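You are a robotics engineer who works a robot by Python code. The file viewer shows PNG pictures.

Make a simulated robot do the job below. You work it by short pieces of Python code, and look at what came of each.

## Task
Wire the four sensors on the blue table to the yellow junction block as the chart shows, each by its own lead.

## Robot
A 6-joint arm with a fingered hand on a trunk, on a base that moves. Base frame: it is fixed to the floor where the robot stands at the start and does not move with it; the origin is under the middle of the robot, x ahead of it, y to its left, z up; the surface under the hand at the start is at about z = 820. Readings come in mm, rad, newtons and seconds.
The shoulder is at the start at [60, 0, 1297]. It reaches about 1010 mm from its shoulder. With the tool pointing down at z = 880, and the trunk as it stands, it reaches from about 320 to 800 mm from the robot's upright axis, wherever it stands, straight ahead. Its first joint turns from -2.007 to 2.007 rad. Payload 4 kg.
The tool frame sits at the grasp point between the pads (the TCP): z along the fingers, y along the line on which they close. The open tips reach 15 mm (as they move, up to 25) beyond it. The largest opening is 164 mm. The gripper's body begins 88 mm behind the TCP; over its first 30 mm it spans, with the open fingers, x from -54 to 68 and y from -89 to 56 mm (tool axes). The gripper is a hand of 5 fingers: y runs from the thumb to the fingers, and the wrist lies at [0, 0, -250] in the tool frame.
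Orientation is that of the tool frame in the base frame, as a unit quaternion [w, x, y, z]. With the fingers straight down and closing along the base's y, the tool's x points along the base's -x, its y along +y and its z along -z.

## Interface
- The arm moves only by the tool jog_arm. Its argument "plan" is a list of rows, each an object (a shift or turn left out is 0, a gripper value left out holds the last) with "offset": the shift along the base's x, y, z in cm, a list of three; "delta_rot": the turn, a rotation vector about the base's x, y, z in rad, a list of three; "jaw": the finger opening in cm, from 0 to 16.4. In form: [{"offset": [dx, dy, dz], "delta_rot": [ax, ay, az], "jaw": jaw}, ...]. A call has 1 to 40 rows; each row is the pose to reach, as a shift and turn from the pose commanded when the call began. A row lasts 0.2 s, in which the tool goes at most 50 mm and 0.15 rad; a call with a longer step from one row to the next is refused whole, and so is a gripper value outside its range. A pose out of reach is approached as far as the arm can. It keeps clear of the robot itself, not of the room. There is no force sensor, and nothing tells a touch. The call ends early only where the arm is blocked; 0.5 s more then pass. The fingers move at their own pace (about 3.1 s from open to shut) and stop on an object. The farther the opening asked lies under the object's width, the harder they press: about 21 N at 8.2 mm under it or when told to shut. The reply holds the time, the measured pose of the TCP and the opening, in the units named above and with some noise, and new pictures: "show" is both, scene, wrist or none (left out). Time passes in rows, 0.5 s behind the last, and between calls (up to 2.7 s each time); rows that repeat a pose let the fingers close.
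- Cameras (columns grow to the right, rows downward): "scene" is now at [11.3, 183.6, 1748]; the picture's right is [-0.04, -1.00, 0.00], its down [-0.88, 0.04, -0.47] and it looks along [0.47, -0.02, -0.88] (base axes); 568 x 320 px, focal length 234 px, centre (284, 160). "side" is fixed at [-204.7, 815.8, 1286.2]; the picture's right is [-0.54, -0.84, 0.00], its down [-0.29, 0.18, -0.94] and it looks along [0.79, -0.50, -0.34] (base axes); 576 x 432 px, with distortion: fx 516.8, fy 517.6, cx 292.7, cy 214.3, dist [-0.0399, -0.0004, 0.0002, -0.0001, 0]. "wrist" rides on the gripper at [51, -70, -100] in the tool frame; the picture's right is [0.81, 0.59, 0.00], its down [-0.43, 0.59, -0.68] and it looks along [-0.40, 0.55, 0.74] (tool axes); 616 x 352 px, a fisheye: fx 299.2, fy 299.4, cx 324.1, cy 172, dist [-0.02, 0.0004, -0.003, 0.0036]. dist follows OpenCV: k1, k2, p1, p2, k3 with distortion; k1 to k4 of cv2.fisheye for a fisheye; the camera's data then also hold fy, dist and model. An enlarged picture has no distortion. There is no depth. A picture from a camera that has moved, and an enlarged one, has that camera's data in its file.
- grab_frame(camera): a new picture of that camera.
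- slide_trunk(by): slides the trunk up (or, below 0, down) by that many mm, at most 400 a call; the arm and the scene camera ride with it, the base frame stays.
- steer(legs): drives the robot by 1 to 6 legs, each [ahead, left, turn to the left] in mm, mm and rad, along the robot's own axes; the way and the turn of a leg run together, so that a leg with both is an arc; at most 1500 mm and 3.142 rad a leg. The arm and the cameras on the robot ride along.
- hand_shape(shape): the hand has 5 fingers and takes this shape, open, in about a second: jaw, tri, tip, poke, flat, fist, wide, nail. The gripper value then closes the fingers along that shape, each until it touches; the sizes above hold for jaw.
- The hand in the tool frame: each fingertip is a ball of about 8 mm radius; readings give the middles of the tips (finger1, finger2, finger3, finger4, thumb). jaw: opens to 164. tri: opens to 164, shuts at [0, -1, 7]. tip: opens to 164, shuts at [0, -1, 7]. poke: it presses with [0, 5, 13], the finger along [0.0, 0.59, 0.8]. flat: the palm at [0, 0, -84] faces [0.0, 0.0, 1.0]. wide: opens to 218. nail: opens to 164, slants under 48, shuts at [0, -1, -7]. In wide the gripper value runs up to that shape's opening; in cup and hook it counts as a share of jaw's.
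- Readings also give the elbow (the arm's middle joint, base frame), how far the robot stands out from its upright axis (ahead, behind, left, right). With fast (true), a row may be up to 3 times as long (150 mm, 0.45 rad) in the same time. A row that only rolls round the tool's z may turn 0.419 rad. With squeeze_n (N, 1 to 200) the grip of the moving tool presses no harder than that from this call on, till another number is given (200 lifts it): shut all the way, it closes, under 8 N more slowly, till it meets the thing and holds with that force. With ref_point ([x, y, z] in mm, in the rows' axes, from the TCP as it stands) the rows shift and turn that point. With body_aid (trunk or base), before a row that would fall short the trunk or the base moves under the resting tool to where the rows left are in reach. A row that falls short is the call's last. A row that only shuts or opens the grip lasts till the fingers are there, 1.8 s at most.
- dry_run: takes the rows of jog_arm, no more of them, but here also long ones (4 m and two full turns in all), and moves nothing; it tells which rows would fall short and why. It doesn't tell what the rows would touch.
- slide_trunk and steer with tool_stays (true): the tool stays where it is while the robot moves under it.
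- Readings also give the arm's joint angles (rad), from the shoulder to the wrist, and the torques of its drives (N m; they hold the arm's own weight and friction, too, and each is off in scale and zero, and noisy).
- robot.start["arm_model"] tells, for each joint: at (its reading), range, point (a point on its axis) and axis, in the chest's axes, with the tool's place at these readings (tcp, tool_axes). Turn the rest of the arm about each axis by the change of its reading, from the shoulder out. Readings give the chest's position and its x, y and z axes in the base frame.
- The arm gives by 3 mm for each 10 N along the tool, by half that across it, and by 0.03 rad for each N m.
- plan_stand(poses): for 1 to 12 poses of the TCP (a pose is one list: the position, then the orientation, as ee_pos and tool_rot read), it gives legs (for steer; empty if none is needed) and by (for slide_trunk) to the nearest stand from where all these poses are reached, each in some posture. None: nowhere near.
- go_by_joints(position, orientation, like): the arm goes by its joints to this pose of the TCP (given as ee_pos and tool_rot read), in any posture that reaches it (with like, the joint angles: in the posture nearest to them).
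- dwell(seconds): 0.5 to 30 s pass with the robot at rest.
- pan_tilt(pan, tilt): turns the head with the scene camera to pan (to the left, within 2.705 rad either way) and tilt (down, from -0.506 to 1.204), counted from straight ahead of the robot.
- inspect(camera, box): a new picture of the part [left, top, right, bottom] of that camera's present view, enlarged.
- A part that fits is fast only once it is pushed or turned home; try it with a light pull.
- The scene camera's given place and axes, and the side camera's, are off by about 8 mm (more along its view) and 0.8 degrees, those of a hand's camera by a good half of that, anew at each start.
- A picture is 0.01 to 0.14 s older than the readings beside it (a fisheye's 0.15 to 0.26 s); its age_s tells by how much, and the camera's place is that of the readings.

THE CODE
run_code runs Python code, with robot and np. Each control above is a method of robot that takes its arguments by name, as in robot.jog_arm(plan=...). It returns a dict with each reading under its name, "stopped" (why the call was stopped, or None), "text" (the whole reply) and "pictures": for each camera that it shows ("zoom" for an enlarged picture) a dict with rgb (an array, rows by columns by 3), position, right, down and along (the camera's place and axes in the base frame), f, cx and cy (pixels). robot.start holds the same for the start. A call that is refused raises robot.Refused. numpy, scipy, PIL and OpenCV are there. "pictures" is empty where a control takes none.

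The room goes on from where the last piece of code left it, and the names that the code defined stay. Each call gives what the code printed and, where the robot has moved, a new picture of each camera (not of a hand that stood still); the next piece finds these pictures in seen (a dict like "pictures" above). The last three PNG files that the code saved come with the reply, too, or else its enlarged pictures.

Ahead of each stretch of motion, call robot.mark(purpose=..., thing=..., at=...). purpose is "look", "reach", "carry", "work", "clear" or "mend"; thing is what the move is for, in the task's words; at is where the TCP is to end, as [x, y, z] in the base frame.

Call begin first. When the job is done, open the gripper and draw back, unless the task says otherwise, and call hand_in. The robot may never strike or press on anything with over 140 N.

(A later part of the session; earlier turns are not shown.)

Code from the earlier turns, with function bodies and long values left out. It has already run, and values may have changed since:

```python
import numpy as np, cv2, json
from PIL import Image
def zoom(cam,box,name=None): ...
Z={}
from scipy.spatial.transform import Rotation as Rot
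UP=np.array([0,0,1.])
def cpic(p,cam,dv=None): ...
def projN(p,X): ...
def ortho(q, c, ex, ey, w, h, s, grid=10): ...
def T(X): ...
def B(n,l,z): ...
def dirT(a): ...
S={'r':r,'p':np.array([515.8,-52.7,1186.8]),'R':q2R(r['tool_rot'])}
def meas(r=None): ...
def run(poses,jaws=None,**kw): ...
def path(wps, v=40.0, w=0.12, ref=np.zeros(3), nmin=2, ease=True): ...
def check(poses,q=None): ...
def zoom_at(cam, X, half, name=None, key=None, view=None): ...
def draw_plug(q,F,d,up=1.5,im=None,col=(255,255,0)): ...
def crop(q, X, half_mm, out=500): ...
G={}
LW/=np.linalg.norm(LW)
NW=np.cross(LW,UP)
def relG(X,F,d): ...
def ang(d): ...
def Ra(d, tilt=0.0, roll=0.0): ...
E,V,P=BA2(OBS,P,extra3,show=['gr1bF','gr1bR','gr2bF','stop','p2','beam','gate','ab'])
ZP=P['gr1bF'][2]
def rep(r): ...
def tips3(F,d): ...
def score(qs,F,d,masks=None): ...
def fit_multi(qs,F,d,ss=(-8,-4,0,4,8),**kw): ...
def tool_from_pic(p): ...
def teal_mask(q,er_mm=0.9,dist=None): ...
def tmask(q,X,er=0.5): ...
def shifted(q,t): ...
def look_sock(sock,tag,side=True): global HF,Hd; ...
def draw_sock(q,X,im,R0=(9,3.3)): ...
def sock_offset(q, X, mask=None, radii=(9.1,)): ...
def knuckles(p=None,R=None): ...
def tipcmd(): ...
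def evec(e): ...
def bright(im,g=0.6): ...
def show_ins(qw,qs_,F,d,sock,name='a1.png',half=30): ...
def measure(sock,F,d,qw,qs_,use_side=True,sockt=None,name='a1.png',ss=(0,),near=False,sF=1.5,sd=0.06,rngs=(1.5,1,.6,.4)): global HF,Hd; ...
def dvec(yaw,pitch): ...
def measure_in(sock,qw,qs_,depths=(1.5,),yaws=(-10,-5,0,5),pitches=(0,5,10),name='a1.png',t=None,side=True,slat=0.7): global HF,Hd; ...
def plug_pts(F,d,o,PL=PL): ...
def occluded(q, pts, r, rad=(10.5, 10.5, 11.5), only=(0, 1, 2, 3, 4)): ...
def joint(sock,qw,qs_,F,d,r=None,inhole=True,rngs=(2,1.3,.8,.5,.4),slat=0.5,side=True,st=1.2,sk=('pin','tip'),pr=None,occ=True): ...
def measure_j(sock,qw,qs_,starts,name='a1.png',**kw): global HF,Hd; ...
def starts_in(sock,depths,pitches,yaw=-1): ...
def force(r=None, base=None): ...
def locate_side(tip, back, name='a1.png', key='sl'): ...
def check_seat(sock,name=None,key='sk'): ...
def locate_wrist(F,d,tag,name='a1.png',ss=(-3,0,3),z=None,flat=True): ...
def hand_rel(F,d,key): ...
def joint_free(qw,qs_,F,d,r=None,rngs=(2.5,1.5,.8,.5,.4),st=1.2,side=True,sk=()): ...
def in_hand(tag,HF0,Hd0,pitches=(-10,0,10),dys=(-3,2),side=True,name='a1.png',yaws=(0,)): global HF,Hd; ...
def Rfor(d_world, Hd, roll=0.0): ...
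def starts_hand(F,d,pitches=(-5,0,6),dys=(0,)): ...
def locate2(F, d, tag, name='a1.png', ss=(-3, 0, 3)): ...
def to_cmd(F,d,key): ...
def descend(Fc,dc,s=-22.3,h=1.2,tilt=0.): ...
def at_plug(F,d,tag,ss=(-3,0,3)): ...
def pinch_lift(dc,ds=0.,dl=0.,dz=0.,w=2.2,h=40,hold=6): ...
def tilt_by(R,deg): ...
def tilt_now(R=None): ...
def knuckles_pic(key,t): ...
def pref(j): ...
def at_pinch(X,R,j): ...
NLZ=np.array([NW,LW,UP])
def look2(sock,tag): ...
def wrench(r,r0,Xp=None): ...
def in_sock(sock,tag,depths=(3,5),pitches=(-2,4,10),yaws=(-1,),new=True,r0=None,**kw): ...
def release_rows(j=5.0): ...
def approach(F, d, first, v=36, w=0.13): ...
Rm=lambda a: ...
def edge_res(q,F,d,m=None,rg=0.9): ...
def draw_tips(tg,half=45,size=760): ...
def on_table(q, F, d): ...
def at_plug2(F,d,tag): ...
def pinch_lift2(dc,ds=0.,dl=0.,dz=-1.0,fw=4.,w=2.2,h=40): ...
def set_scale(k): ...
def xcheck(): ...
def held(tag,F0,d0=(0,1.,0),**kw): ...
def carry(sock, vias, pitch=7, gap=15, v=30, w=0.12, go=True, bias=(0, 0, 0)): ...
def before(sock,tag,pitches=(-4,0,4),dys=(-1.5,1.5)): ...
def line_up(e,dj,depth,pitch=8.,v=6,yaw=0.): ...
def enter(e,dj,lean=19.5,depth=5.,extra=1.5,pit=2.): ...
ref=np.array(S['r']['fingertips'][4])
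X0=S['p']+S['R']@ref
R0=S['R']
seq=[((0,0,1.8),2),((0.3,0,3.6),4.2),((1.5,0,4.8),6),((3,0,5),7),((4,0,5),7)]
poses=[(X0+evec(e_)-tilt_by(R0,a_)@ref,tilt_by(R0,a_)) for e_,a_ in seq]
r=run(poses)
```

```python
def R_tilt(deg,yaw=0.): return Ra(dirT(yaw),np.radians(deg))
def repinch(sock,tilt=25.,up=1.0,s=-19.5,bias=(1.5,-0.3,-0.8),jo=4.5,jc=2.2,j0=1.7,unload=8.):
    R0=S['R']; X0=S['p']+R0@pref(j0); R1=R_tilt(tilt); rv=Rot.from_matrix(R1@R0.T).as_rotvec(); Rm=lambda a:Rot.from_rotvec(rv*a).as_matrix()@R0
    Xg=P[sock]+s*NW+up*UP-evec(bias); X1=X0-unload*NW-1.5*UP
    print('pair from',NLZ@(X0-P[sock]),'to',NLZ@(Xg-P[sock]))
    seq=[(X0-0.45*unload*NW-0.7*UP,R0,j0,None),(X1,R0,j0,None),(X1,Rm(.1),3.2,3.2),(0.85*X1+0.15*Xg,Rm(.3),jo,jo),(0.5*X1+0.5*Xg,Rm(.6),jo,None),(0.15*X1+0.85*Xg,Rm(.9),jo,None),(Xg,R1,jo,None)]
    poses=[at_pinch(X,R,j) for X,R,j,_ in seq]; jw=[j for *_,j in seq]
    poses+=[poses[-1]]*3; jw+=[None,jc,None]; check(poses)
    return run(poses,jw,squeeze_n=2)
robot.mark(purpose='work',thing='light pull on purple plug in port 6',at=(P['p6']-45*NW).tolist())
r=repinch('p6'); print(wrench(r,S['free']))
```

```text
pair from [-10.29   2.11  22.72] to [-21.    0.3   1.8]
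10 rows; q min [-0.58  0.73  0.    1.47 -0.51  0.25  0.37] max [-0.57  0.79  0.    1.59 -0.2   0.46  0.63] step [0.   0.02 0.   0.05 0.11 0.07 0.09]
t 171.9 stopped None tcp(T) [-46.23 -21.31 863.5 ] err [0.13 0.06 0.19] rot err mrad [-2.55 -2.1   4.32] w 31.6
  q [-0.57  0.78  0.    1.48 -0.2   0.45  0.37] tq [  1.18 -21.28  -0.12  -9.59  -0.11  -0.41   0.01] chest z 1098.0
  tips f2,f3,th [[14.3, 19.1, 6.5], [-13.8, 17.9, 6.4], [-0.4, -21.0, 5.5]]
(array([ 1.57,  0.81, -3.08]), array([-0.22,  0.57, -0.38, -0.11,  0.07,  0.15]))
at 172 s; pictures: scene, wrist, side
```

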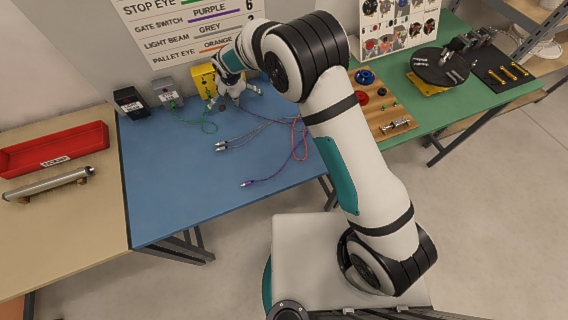

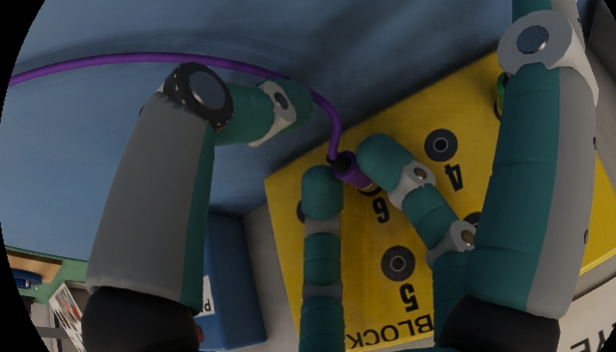

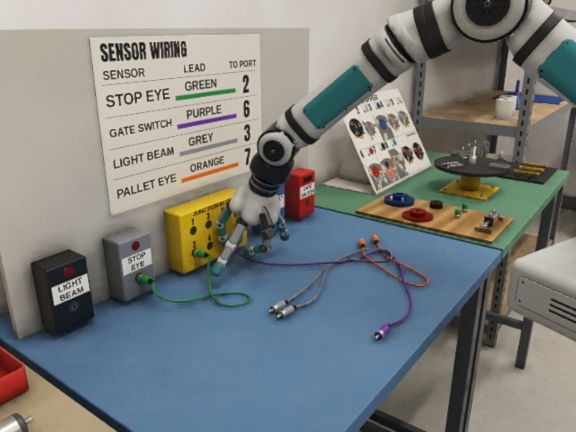

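```python
Fn,dj,off=in_sock('p6','66',depths=(8,10),pitches=(-4,0,3),yaws=(-1,),rngs=(1.5,1,.6,.4,.4),r0=S['free'])
```

```text
score 60.1 tip-socket [ 7.37 -0.11  0.05] yaw,pitch [-0.38  0.36] cam shift [-0.44  0.21  0.51]
score 59.9 tip-socket [ 7.35 -0.14  0.06] yaw,pitch [-0.45  0.42] cam shift [-0.6   0.26  0.56]
score 59.0 tip-socket [ 7.51 -0.09  0.08] yaw,pitch [-0.26  0.47] cam shift [-0.23  0.13  0.44]
in hand [-1.21 39.97 17.43] [-0.01  0.91  0.42]
tips rel plug [[-23.7, -15.2, 1.1], [-24.5, 12.9, 0.8], [-60.4, -0.1, -14.7]] knuckles [-14.72 -11.91 -16.84] tilt 25.0 true-cmd [-0.05  0.63  1.22]
force [ 1.57  0.81 -3.08]
at 174 s; pictures: a1.png
```

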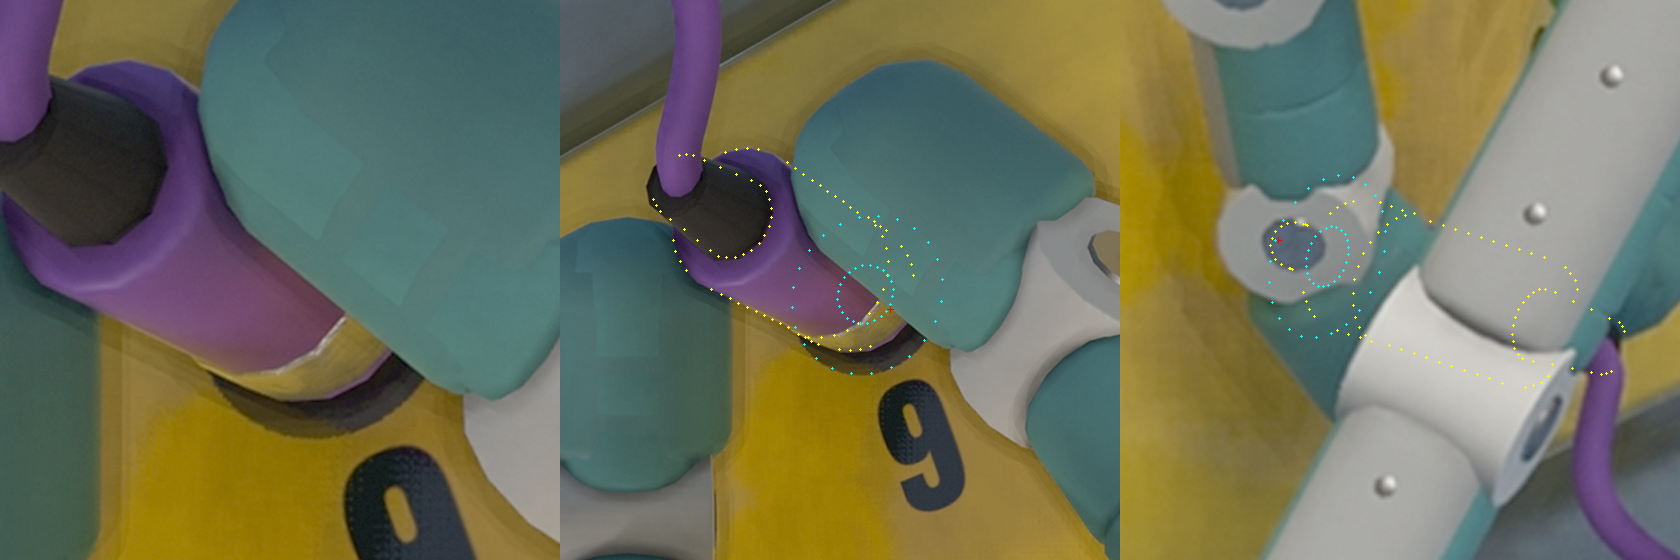

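```python
S['free2']=S['r']
p0=S['p'].copy(); R0=S['R']
seq=[((1.0,0,0.2),1.8),((3,0,0.8),None),((5,0,1.3),None),((7.5,0,1.6),None),((10,0,1.8),None),((12.5,0,1.8),None),((14.5,0,1.8),None),((15.5,0,1.8),None)]
robot.mark(purpose='work',thing='purple plug into port 6',at=(p0+15.5*NW).tolist())
r=run([(p0+evec(e_),R0) for e_,_ in seq],[j for _,j in seq],squeeze_n=12); print(wrench(r,S['free2']))
```

```text
t 176.1 stopped None tcp(T) [-33.79 -21.23 862.  ] err [-2.93  0.14 -3.11] rot err mrad [-2.19  5.3   3.29] w 22.3
  q [-0.57  0.82  0.    1.41 -0.18  0.49  0.34] tq [  3.35 -24.56   0.3  -14.14  -0.52  -2.89  -0.07] chest z 1097.8
  tips f2,f3,th [[12.6, 6.9, 2.6], [-12.8, 7.0, 3.5], [0.0, -13.0, 2.3]]
(array([11.48, -0.73,  0.07]), array([ 0.18, -0.63,  0.43,  0.08, -0.07, -0.09]))
at 176 s; pictures: scene, wrist, side
```

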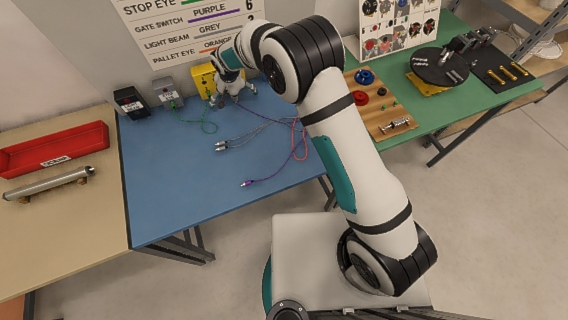

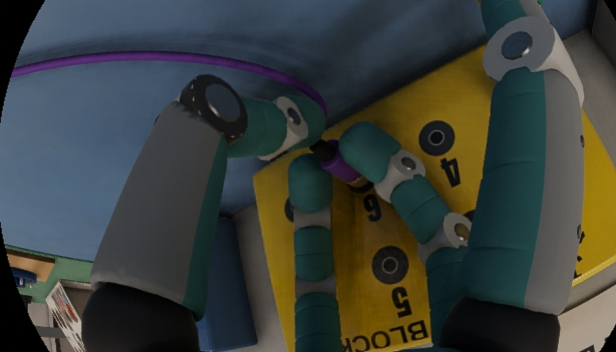

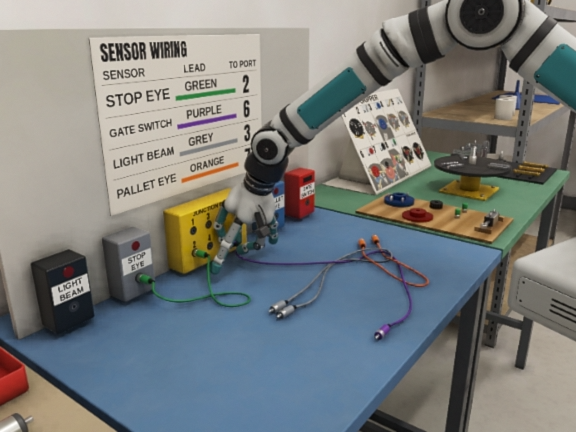

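```python
Fn,dj,off=in_sock('p6','67',depths=(8,10),pitches=(-4,0,3),yaws=(-1,),rngs=(1.5,1,.6,.4,.4),r0=S['free2'])
```

```text
score 64.8 tip-socket [8.67 0.2  0.88] yaw,pitch [1.4  6.36] cam shift [-0.5  -0.16  0.32]
score 62.6 tip-socket [ 9.18 -1.26 -0.6 ] yaw,pitch [-2.54  2.17] cam shift [-0.09 -0.3   0.19]
score 53.5 tip-socket [ 7.95 -0.11 -0.41] yaw,pitch [-1.78 -1.22] cam shift [ 0.12 -0.41  0.11]
in hand [-1.07 30.32 12.43] [0.02 0.95 0.31]
tips rel plug [[-25.0, -14.2, 1.9], [-25.2, 11.2, 1.2], [-44.3, -1.9, -4.0]] knuckles [ -7.06  -9.06 -16.71] tilt 25.0 true-cmd [-3.32  0.58 -0.96]
force [11.48 -0.73  0.07]
at 176 s; pictures: a1.png
```

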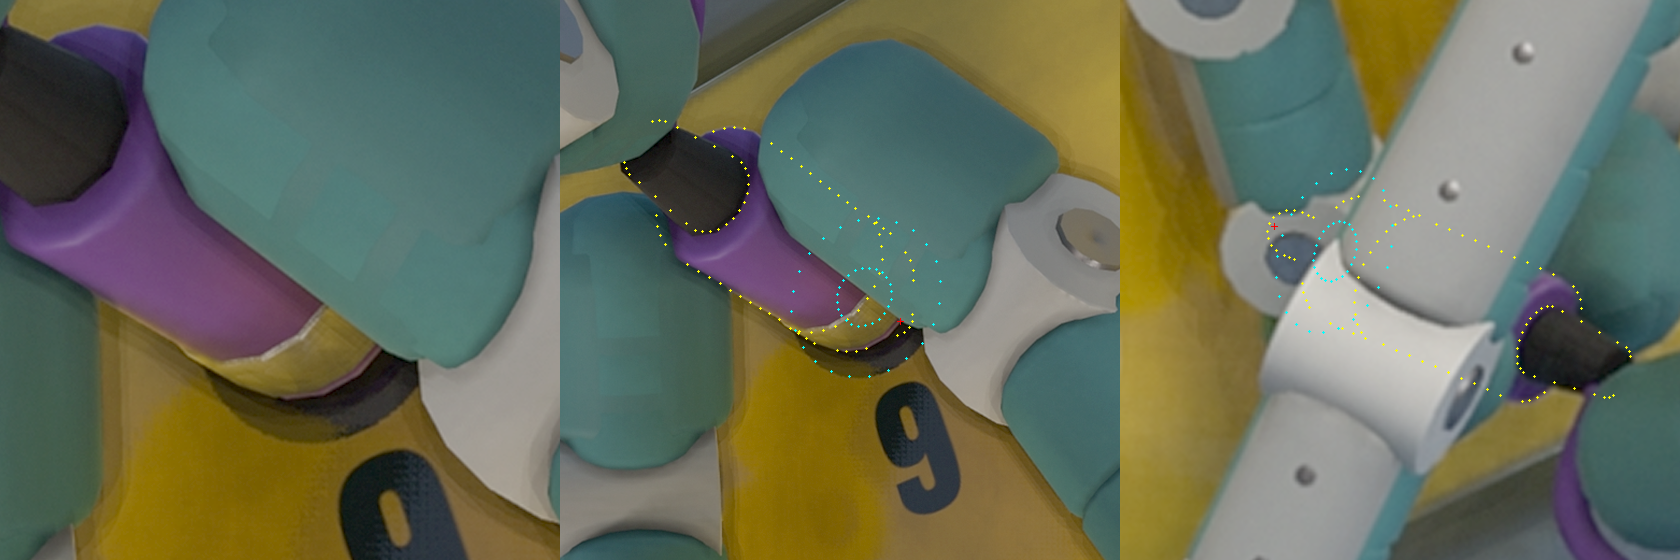

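```python
p0=S['p'].copy(); R0=S['R']
seq=[(0.3,0.2,1.5),(1,0.4,3.0),(2.2,0.5,3.8),(3.5,0.5,4.0)]
r=run([(p0+evec(e_),R0) for e_ in seq]); print(wrench(r,S['free2']))
```

```text
t 177.2 stopped None tcp(T) [-32.84 -21.27 866.7 ] err [-5.48 -0.4  -2.41] rot err mrad [-7.37  8.87  3.66] w 22.3
  q [-0.57  0.82  0.    1.4  -0.17  0.51  0.34] tq [  3.41 -26.83   0.28 -16.67  -0.59  -3.78  -0.05] chest z 1097.8
  tips f2,f3,th [[11.9, 7.1, 3.3], [-11.4, 6.9, 3.0], [0.0, -13.0, 2.3]]
(array([14.19, -0.28,  2.63]), array([ 0.22, -0.41,  0.25,  0.12, -0.04, -0.06]))
at 177 s; pictures: scene, wrist, side
```

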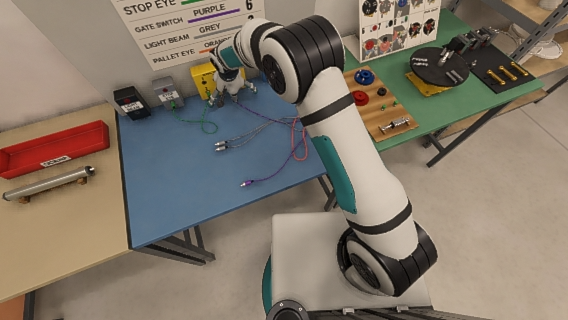

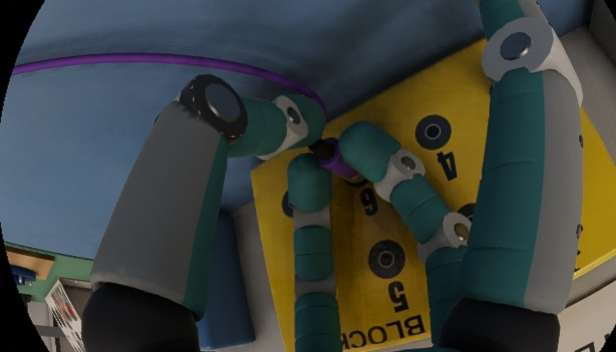

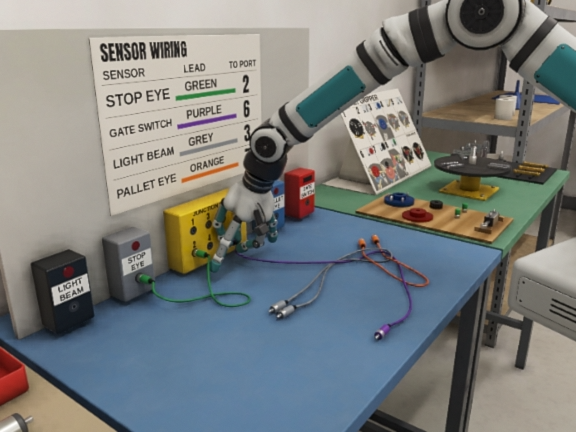

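```python
Fn,dj,off=in_sock('p6','68',depths=(8.7,10),pitches=(-4,0,3),yaws=(-1,1),rngs=(1.5,1,.6,.4,.4),r0=S['free2'])
```

```text
score 67.6 tip-socket [10.22  0.11  0.14] yaw,pitch [1.3  1.14] cam shift [ 1.43 -0.15  0.12]
score 67.6 tip-socket [10.23  0.12  0.15] yaw,pitch [1.32 1.17] cam shift [ 1.44 -0.16  0.11]
score 67.5 tip-socket [10.23  0.11  0.15] yaw,pitch [1.31 1.16] cam shift [ 1.46 -0.17  0.11]
in hand [-0.68 27.92 13.68] [0.02 0.92 0.39]
tips rel plug [[-23.0, -13.0, 1.3], [-23.7, 10.2, 1.6], [-42.1, -1.5, -5.7]] knuckles [ -3.8   -5.9  -13.64] tilt 25.0 true-cmd [-3.67 -0.32 -2.49]
force [14.19 -0.28  2.63]
at 177 s; pictures: a1.png
```

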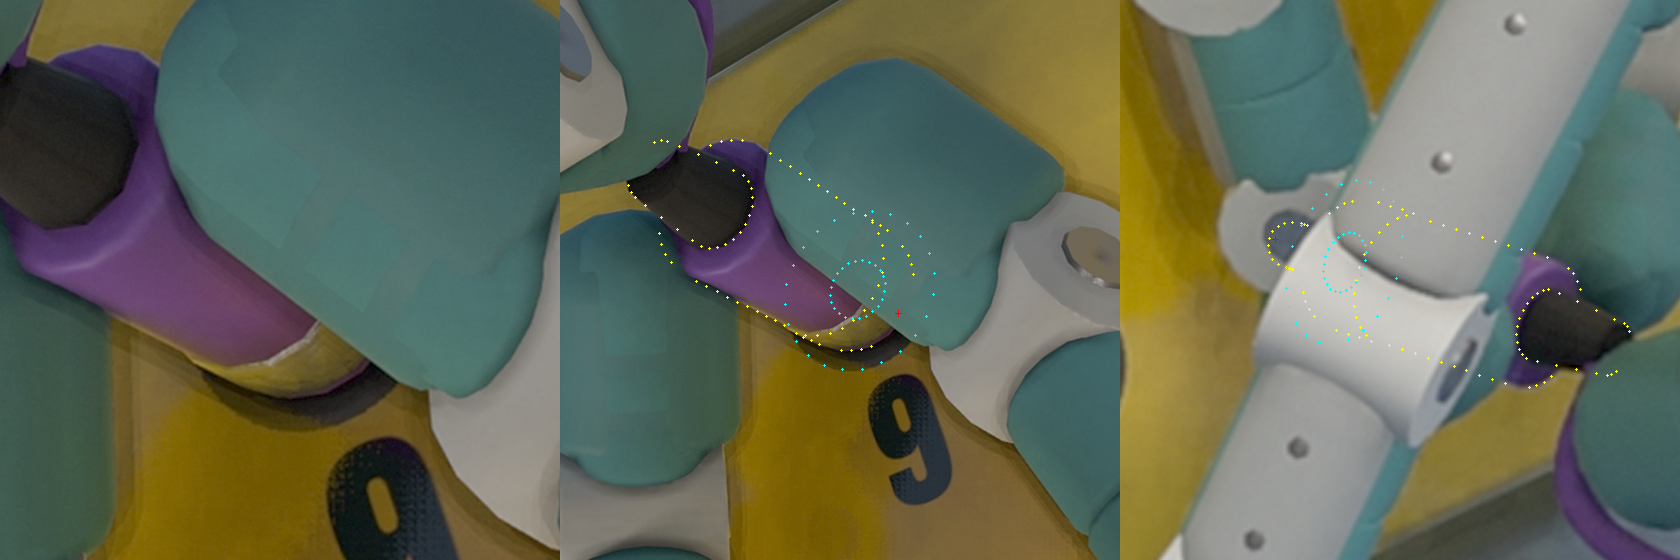

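```python
def pull(dist=22.,dz=-3.,dl=0.,what=''):
    p0=S['p'].copy(); R0=S['R']
    poses=[(p0+evec((-dist*a,dl*a,dz*a)),R0) for a in (0.12,0.35,0.6,0.8,0.93,1)]
    robot.mark(purpose='work',thing='light pull on '+what,at=poses[-1][0].tolist()); return run(poses)
r=pull(22,-3,-0.3,'purple plug in port 6'); print(wrench(r,S['free2']))
```

```text
t 178.9 stopped None tcp(T) [-50.31 -21.05 865.5 ] err [-0.94  0.12 -0.61] rot err mrad [-0.94 -3.21  4.56] w 17.1
  q [-0.57  0.77  0.    1.5  -0.2   0.45  0.37] tq [  1.84 -21.86   0.28 -10.4   -0.13  -1.21  -0.16] chest z 1097.7
  tips f2,f3,th [[11.7, 14.8, 8.6], [-10.2, 14.0, 6.7], [0.1, -17.6, 5.4]]
(array([ 4.08,  0.09, -1.33]), array([ 0.2 , -0.61,  0.43,  0.09, -0.07, -0.17]))
at 179 s; pictures: scene, wrist, side
```

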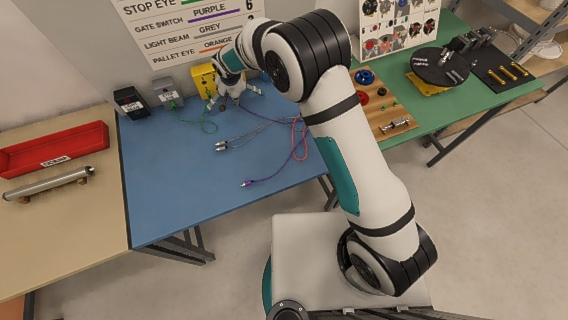

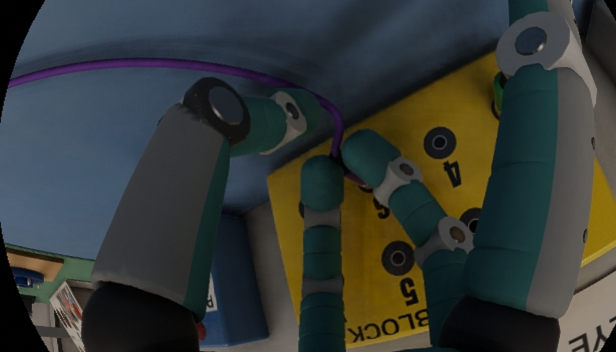

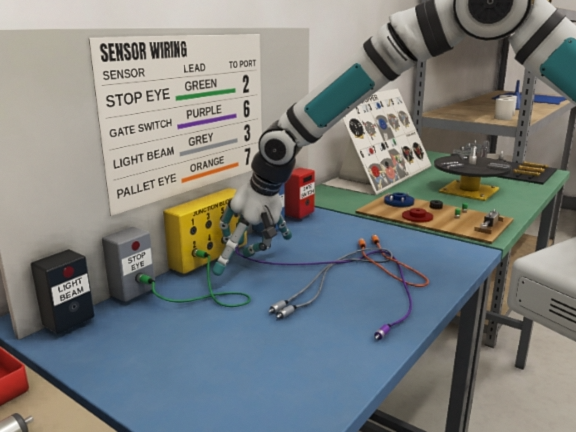

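```python
Fn,dj,off=in_sock('p6','69',depths=(8.7,10),pitches=(-3,0,3),yaws=(-1,1),rngs=(1.2,.8,.6,.4,.4),r0=S['free2'])
z2=zoom('side',[240,210,480,390]); q=cpic(z2,'side')
Image.fromarray(ortho(q,B(-260,-110,822.5),-LW,-NW,640,440,2,grid=50)).save('a2.png')
```

```text
score 36.7 tip-socket [ 9.24 -0.34 -0.35] yaw,pitch [-1.84 -1.69] cam shift [-0.38  0.08  0.92]
score 36.4 tip-socket [ 9.41 -0.02  0.22] yaw,pitch [0.4  1.55] cam shift [-0.55  0.13  0.97]
score 36.4 tip-socket [ 9.12 -0.54 -0.55] yaw,pitch [-3.03 -2.98] cam shift [-0.16  0.01  0.83]
in hand [-1.43 43.89 22.58] [-0.04  0.89  0.45]
tips rel plug [[-32.7, -12.0, -0.6], [-33.5, 10.0, 0.8], [-62.7, 0.8, -12.3]] knuckles [-21.78 -20.14 -23.66] tilt 25.0 true-cmd [-0.89  0.72  1.46]
force [ 4.08  0.09 -1.33]
at 179 s; pictures: a1.png, a2.png
```

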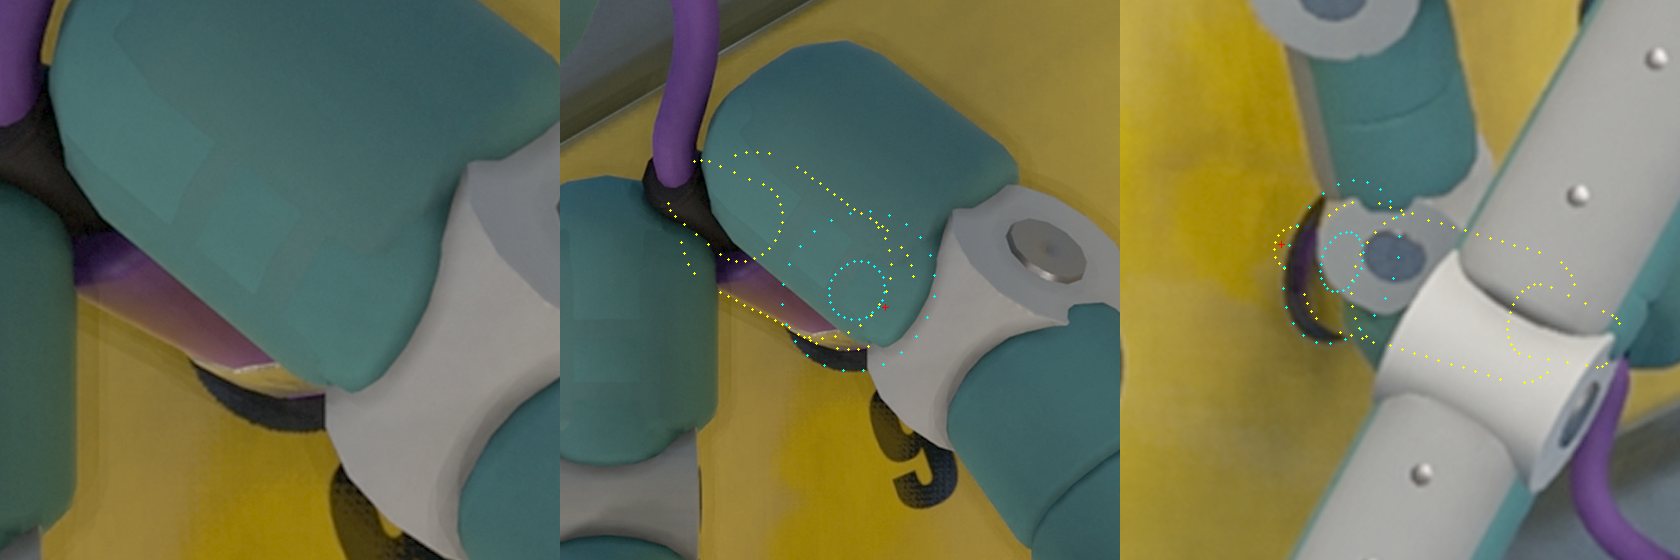

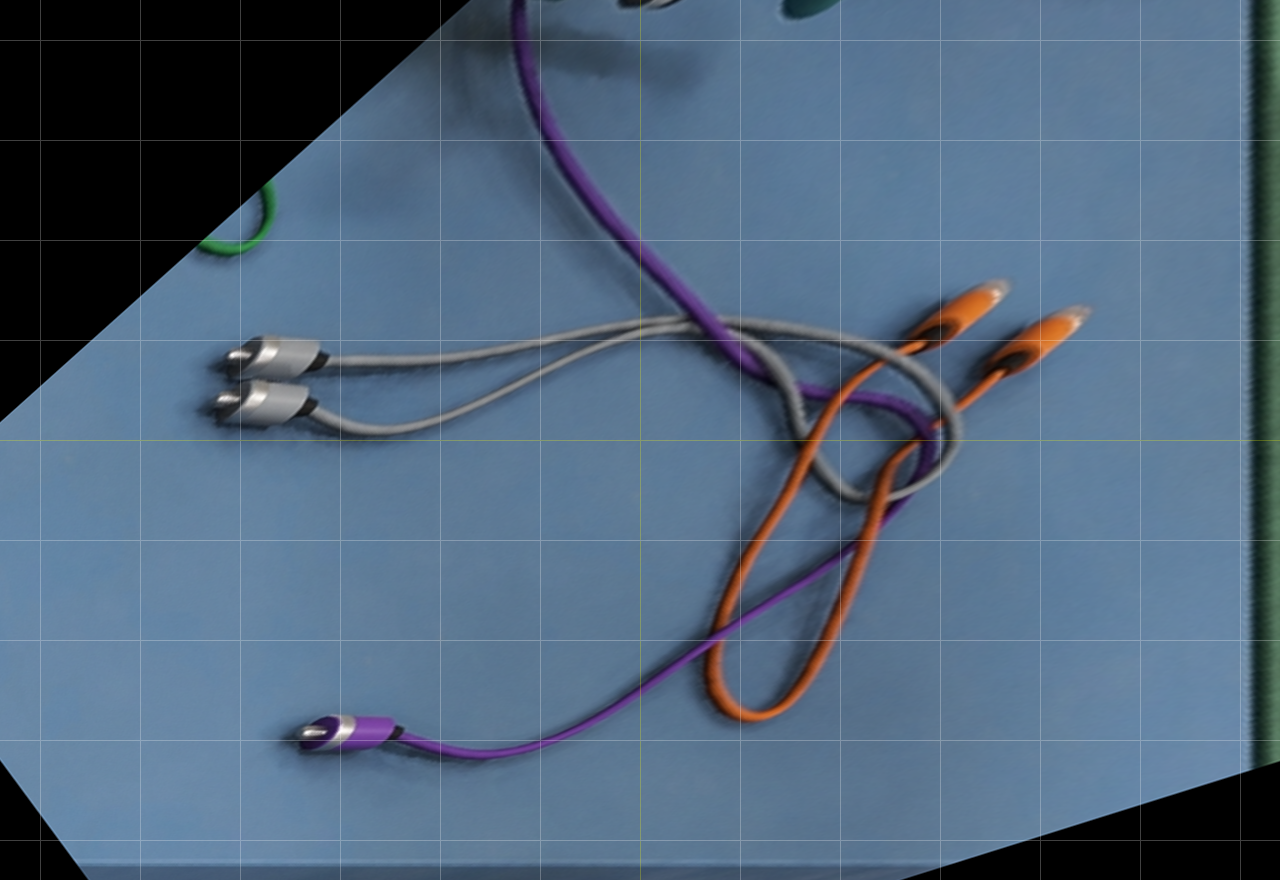

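```python
z=zoom('side',[345,226,425,282]); Image.fromarray(z['rgb']).resize((z['rgb'].shape[1]*2,z['rgb'].shape[0]*2),Image.BICUBIC).save('a1.png')
z=zoom('scene',[265,100,335,170]); Image.fromarray(z['rgb']).resize((z['rgb'].shape[1]*2,z['rgb'].shape[0]*2),Image.BICUBIC).save('a2.png')
G['or1']=locate_side((361,239),(364,248),'a3.png','slo1'); G['or2']=locate_side((375.5,236),(379,245),None,'slo2')
```

```text
score 62 [-196.49 -266.4   827.46] [-52.02   0.  ]
score 35 [-213.55 -299.71  827.47] [-35.32   0.  ]
at 179 s; pictures: a1.png, a2.png, a3.png
```

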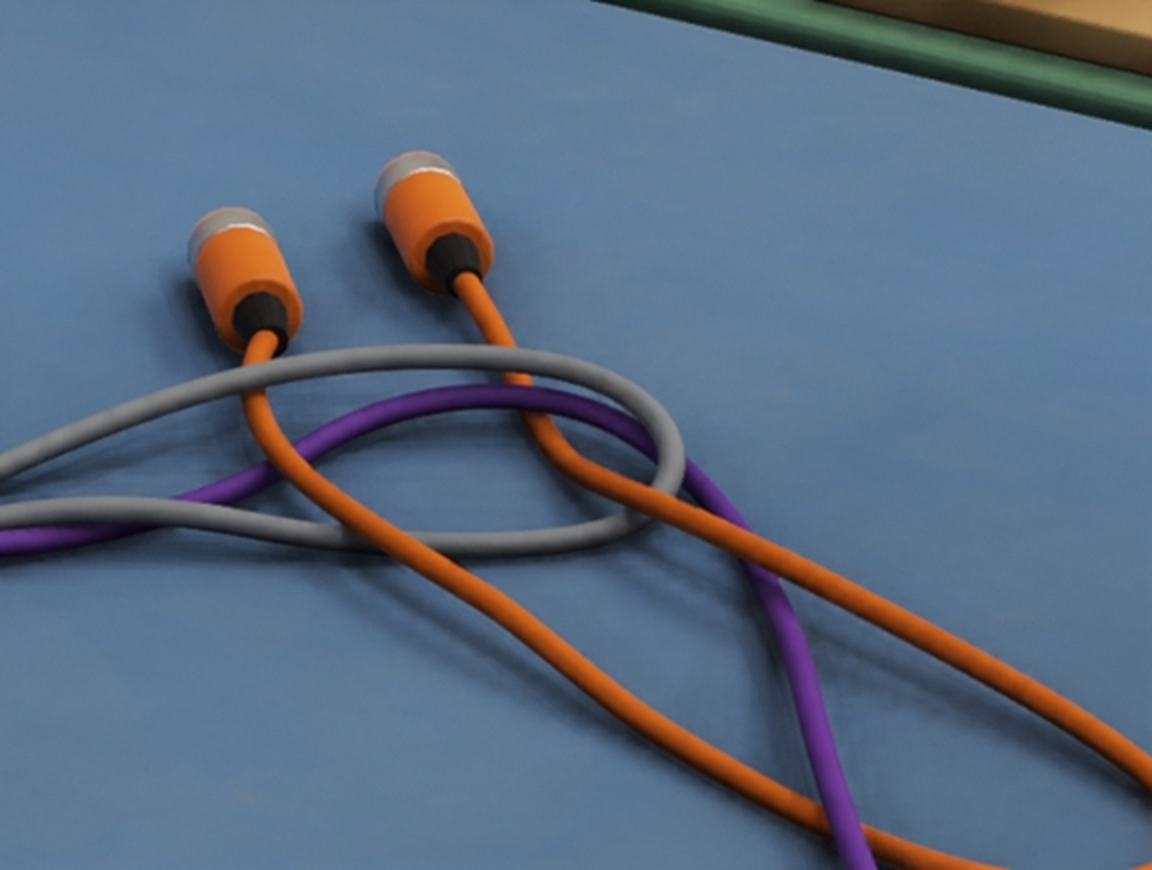

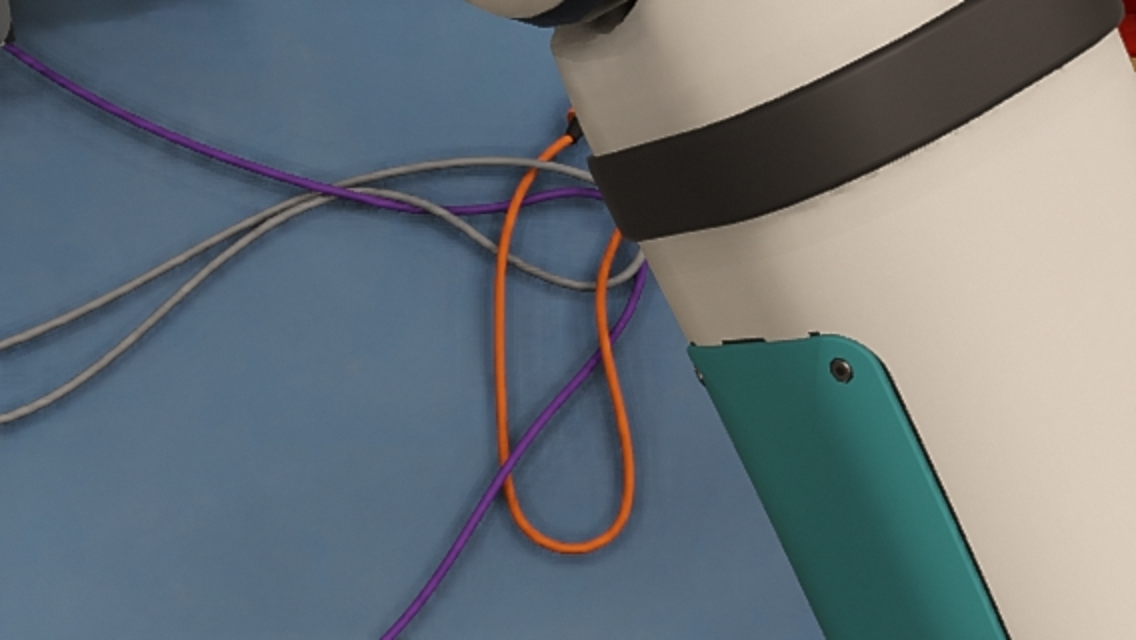

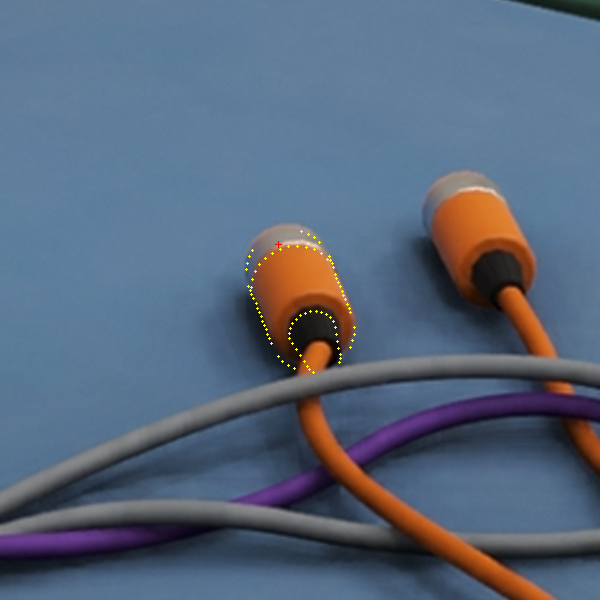

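```python
def refit_side(F,d,name='a1.png',yaws=(-15,-8,0,8,15),ss=(-8,-4,0,4,8),key='sl'):
    zoom_at('side',F-14*d,48,None,key); q=cpic(Z[key],'side'); best=None
    for dy in yaws:
        d0=Rot.from_rotvec(UP*np.radians(dy)).apply(d)
        F1,d1=fit_multi([q],F-20*d+20*d0,d0,ss=ss,flat=True,z=ZP,skip=()); sc=score([q],F1,d1)
        if best is None or sc>best[0]: best=(sc,F1,d1)
    sc,F,d=best; d[2]=0; print('score',round(sc),T(F),ang(d))
    if name: Image.fromarray(draw_plug(crop(q,F-14*d,35,600),F,d,1)).save(name)
    return F,d
G['or2']=refit_side(*G['or2'],yaws=(-18,-12,-6))
def go_next(F,d,what,j=4.5,jf=3.8,high=58,go=True,via=None):
    p0=S['p'].copy(); R0=S['R'].copy(); rel=[(p0,R0),(p0-0.5*NW,R0),(p0-1.5*NW+1*UP,R0)]
    keep=(S['p'].copy(),S['R'].copy()); S['p'],S['R']=rel[-1]
    ref=np.array([0,22.6,6.8]); X0=S['p']+S['R']@ref
    Rg=Ra(d,0); rv=Rot.from_matrix(Rg@R0.T).as_rotvec(); Rm=lambda a:Rot.from_rotvec(rv*a).as_matrix()@R0
    Xg=F-24*d+42*UP; Xm=X0*0.35+Xg*0.65; Xm[2]=max(ZP+85,X0[2]*0.35+Xg[2]*0.65+50)
    wps=[(X0-4*NW+18*UP,R0),(X0-45*NW+(high-3)*UP*(1 if X0[2]<890 else 0.6),Rm(0.04)),(Xm,Rm(0.7)),(Xg+14*UP,Rg),(Xg,Rg)]
    poses=path(wps,v=36,w=0.13,ref=ref); S['p'],S['R']=keep; allp=rel+poses; check(allp)
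    if not go: print([T(p+R@ref).round(0).tolist() for p,R in allp]); return
    jw=[j]+[None]*(len(allp)-1); jw[9]=jf
    robot.mark(purpose='reach',thing=what,at=allp[-1][0].tolist()); return run(allp,jw,squeeze_n=8)
go_next(*G['or2'],'',go=False)
```

```text
score 43 [-208.64 -305.5   827.46] [-47.8   0. ]
17 rows; q min [-0.6   0.48  0.    1.48 -0.21  0.46  0.37] max [-0.13  0.78  0.    1.82 -0.    0.84  0.6 ] step [0.07 0.08 0.   0.08 0.04 0.07 0.04]
[[-26.0, -21.0, 869.0], [-27.0, -21.0, 869.0], [-28.0, -21.0, 870.0], [-31.0, -21.0, 887.0], [-45.0, -20.0, 906.0], [-68.0, -19.0, 924.0], [-80.0, -30.0, 925.0], [-92.0, -54.0, 925.0], [-108.0, -89.0, 924.0], [-125.0, -128.0, 923.0], [-142.0, -167.0, 921.0], [-159.0, -200.0, 919.0], [-182.0, -233.0, 914.0], [-204.0, -263.0, 906.0], [-219.0, -281.0, 895.0], [-225.0, -288.0, 885.0], [-225.0, -288.0, 869.0]]
at 179 s; pictures: a1.png
```

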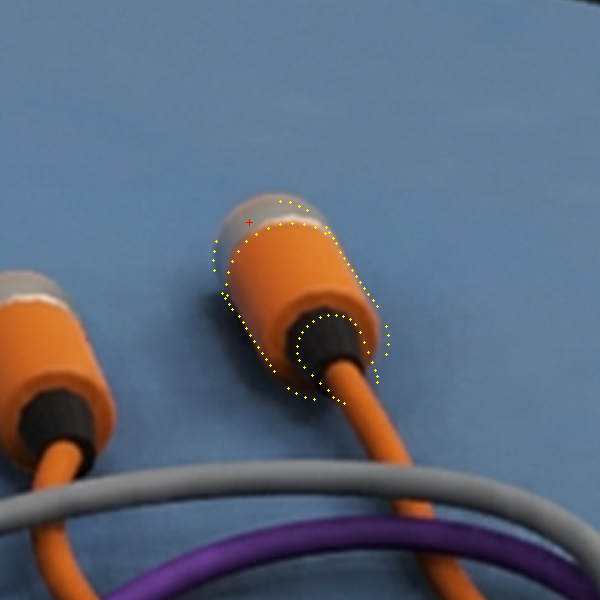

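```python
F,d=G['or2']; d=dirT(-51); F=F+2*d; G['or2']=(F,d)
r=go_next(F,d,'orange lead, first plug')
```

```text
18 rows; q min [-0.6   0.49  0.    1.48 -0.21  0.46  0.37] max [-0.13  0.78  0.    1.81 -0.    0.84  0.66] step [0.06 0.08 0.   0.08 0.04 0.06 0.04]
t 183.4 stopped None tcp(T) [-235.21 -271.03  875.4 ] err [ 1.5  -0.19 -0.86] rot err mrad [-0.26  4.46  2.91] w 37.5
  q [-0.13  0.54  0.    1.81  0.    0.8   0.66] tq [  2.27 -17.08   0.38  -9.12  -0.09  -0.09  -0.04] chest z 1098.2
  tips f2,f3,th [[16.4, 21.9, 6.8], [-16.5, 21.5, 7.4], [0.1, -26.8, 6.9]]
at 183 s; pictures: scene, wrist, side
```

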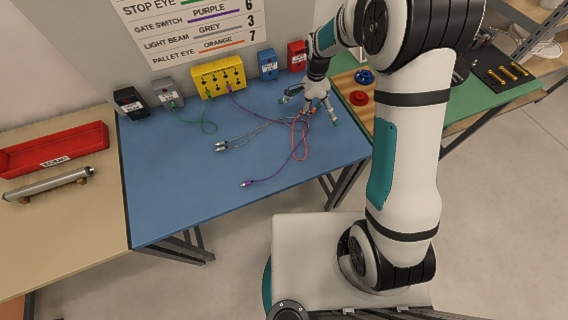

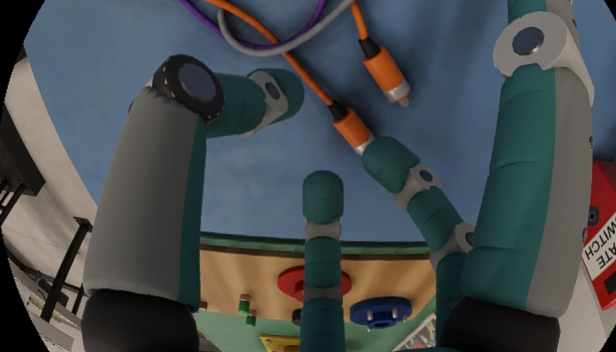

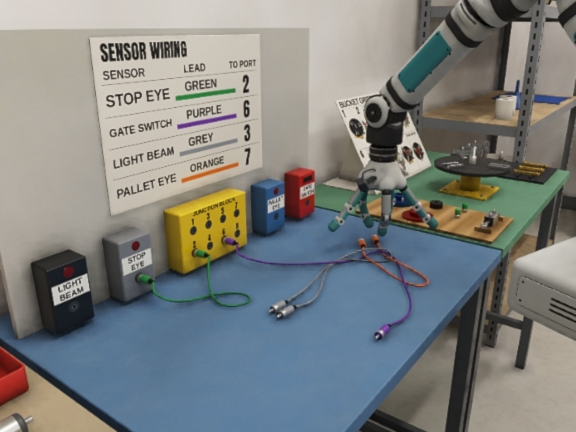

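```python
check_seat('p6','a2.png')
def locate3(F,d,tag,yaws=(-6,0,6),ss=(-4,0,4),half=75):
    zoom_at('wrist',F-25*d,half,None,'w'+tag,'w'+tag); q=cpic(Z['w'+tag],'wrist'); S['r'+tag]=S['r']; m=tmask(q,F); best=None
    for dy in yaws:
        d0=Rot.from_rotvec(UP*np.radians(dy)).apply(d)
        F1,d1=fit_multi([q],F-20*d+20*d0,d0,ss=ss,flat=True,z=ZP,masks=[m],skip=('pin','tip')); sc=score([q],F1,d1,[m])
        if best is None or sc>best[0]: best=(sc,F1,d1)
    Fw,dw=on_table(q,best[1],best[2]); pt,Rt=tool_from_pic(Z['w'+tag])
    print('wrist',T(Fw),ang(dw),'rel guess',relG(Fw,F,d),'picture-command',NLZ@(pt-S['p']),'picture-reading',NLZ@(pt-meas()[0]))
    c=crop(q,Fw-35*dw,60,800); c['rgb']=bright(c['rgb'],0.75); im=draw_plug(c,Fw,dw,1)
    for s_,col in ((-70,(255,0,0)),(-60,(0,255,0))):
        for a in np.linspace(0,2*np.pi,30):
            u=projN(c,Fw+s_*dw+9*(np.cos(a)*NW+np.sin(a)*LW)+1*UP); cv2.circle(im,(int(u[0]),int(u[1])),1,col,-1)
    Image.fromarray(im).save('a1.png'); return Fw,dw
Fw,dw=locate3(F,d,'70')
```

```text
p6 score 69 depth 9.46 yaw,pitch [-0.31  1.01]
score 65 free dz 0.1
wrist [-207.61 -303.43  827.47] [-50.42   0.  ] rel guess [-2.96 -2.1   0.  ] picture-command [ 2.07  0.88 -0.76] picture-reading [0.56 1.07 0.11]
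at 183 s; pictures: a2.png, a1.png
```

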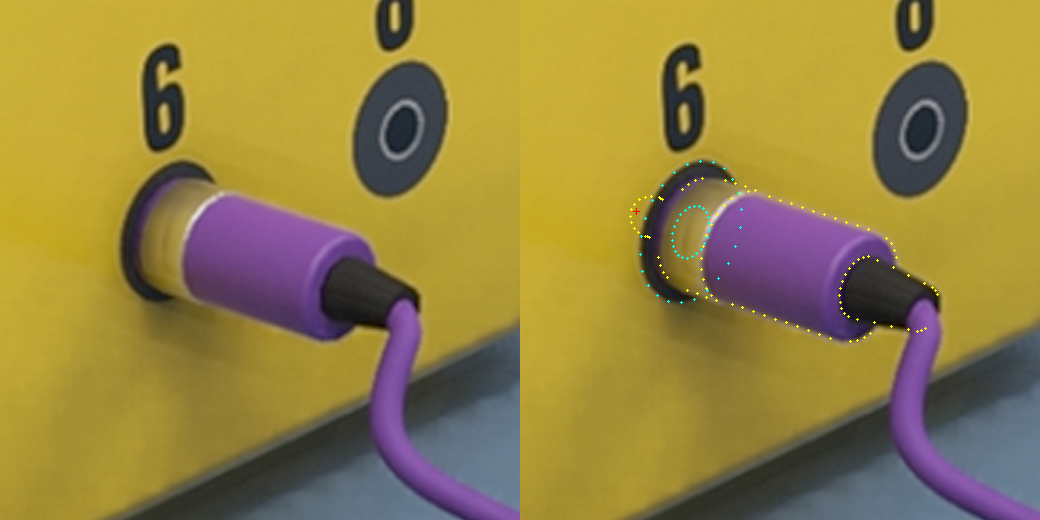

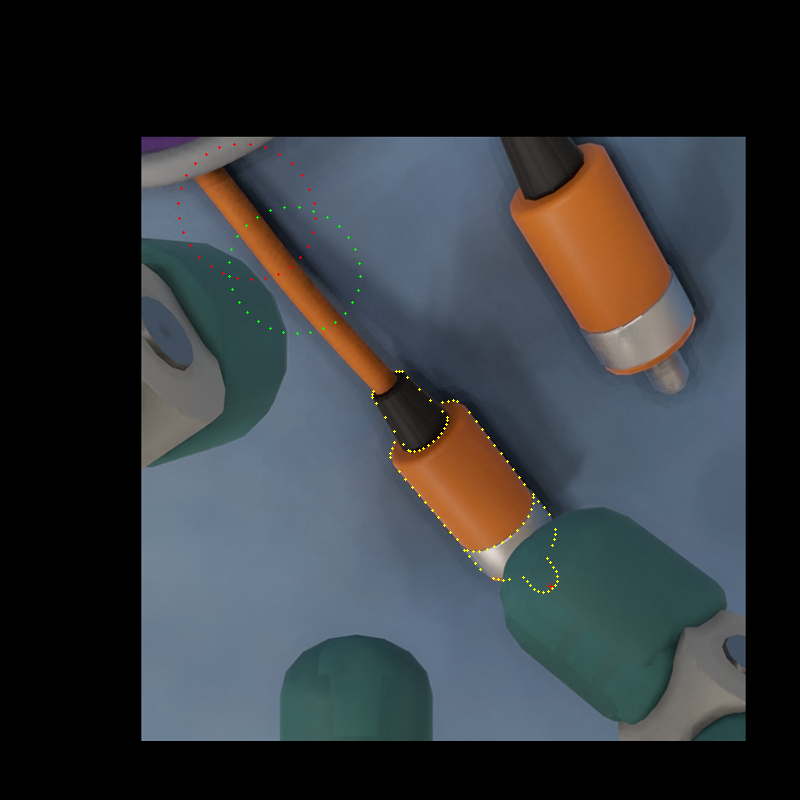

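```python
def descend2(Fw,dw,key,s=-21.3,h=1.3,dyaw=0.,j=3.8):
    pt,Rt=tool_from_pic(Z[key]); o=S['p']-pt; o[2]=0.3*o[2]     # picture pose to command frame; the height is known from the table
    dh=Rot.from_rotvec(UP*np.radians(dyaw)).apply(dw); R=Ra(dh,0); ref=pref(j)
    X=Fw+s*dw+h*UP+o
    return run(path([(X+14*UP,R),(X,R)],v=12,ref=ref))
S['air']=S['r']; r=descend2(Fw,dw,'w70',dyaw=-5); print(wrench(r,S['air']))
```

```text
t 184.8 stopped None tcp(T) [-234.25 -270.75  837.2 ] err [ 1.36 -0.78  1.41] rot err mrad [-4.56  4.38  2.09] w 37.5
  q [-0.14  0.61  0.    1.8  -0.    0.73  0.74] tq [  1.96 -17.44   0.07  -7.65   0.1    0.    -0.02] chest z 1098.2
  tips f2,f3,th [[16.4, 21.9, 6.8], [-16.5, 21.5, 7.4], [-0.5, -26.3, 5.2]]
(array([-0.5 ,  0.97, -1.39]), array([ 0.13, -1.3 ,  0.67,  0.04, -0.1 ,  0.02]))
at 185 s; pictures: scene, wrist, side
```

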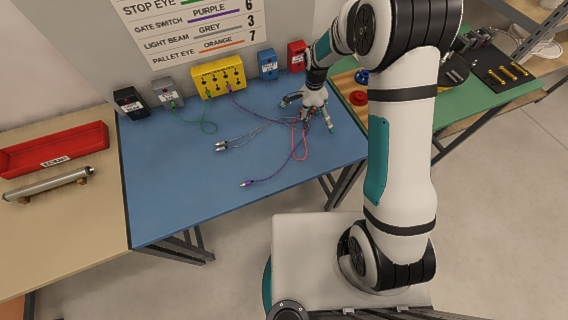

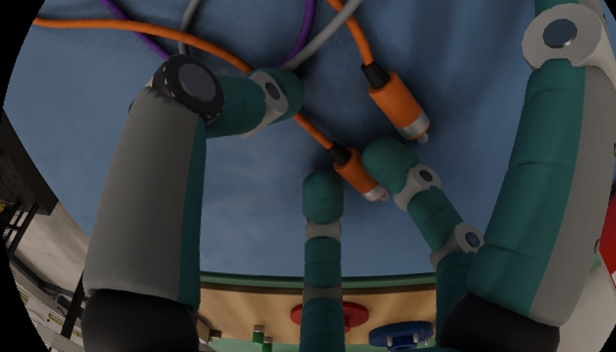

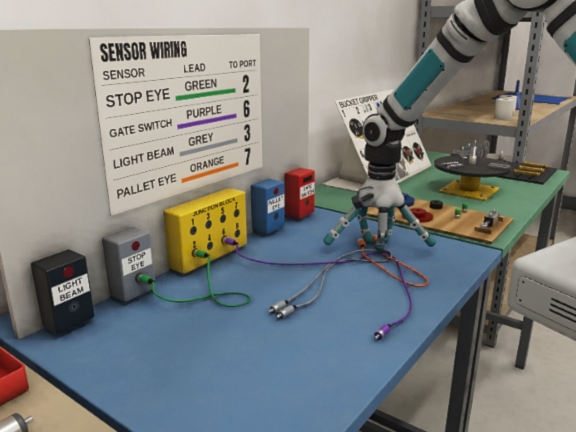

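```python
Fw,dw=at_plug2(Fw,dw,'71')
```

```text
score 63 free dz -0.3
tips rel plug (s,right,up) [[-19.5, -16.3, 2.8], [-22.5, 16.5, 2.3], [-68.9, -3.3, 4.5]] in hand [ 1.75 42.66  9.59] [ 0.08  1.   -0.  ]
reading: tips rel side estimate [[-19.0, -14.7, 2.8], [-22.2, 18.0, 2.4], [-68.4, -2.0, 4.6]]
at 185 s; pictures: a1.png
```

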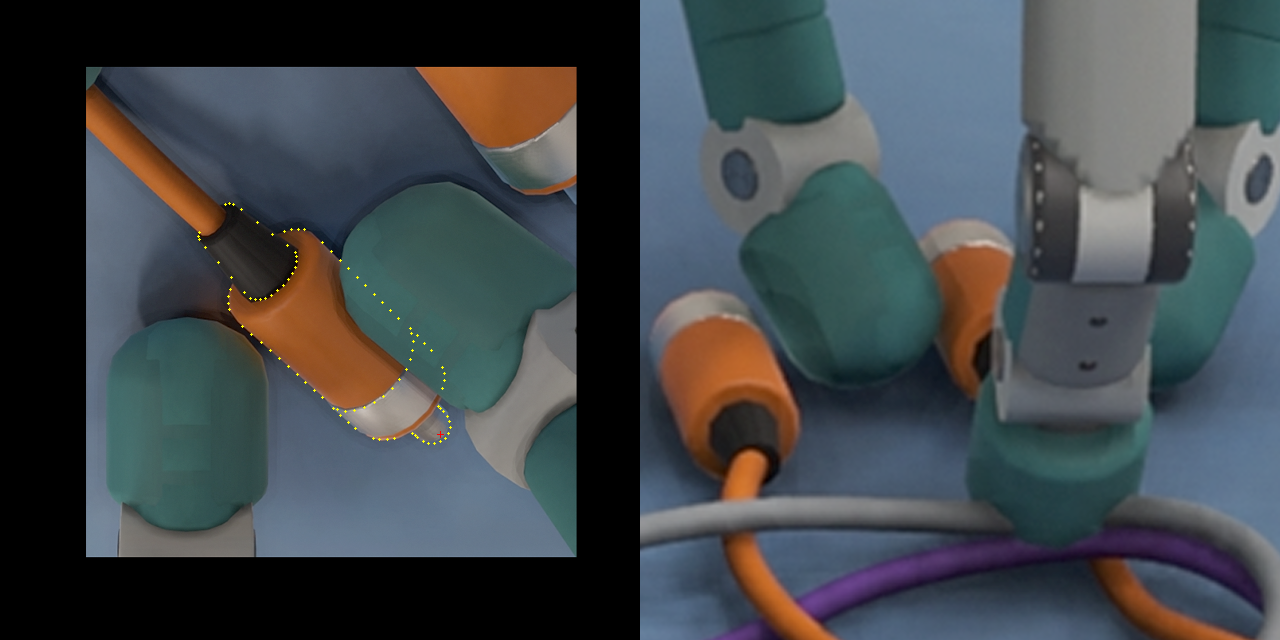

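```python
p1=S['p']-1.3*UP; R=S['R']
r=run([(p1,R)]*4,[None]+[2.2]*3,squeeze_n=8)
```

```text
t 186.9 stopped None tcp(T) [-236.   -271.69  835.4 ] err [-0.39 -1.72  0.91] rot err mrad [-3.63  2.61  2.09] w 23.3
  q [-0.14  0.61  0.    1.81 -0.    0.72  0.74] tq [  1.36 -18.03   0.32  -7.71  -0.02  -0.03  -0.08] chest z 1098.2
  tips f2,f3,th [[8.9, 11.0, 3.9], [-9.1, 11.3, 3.2], [-0.2, -14.0, 3.2]]
at 187 s; pictures: scene, wrist, side
```

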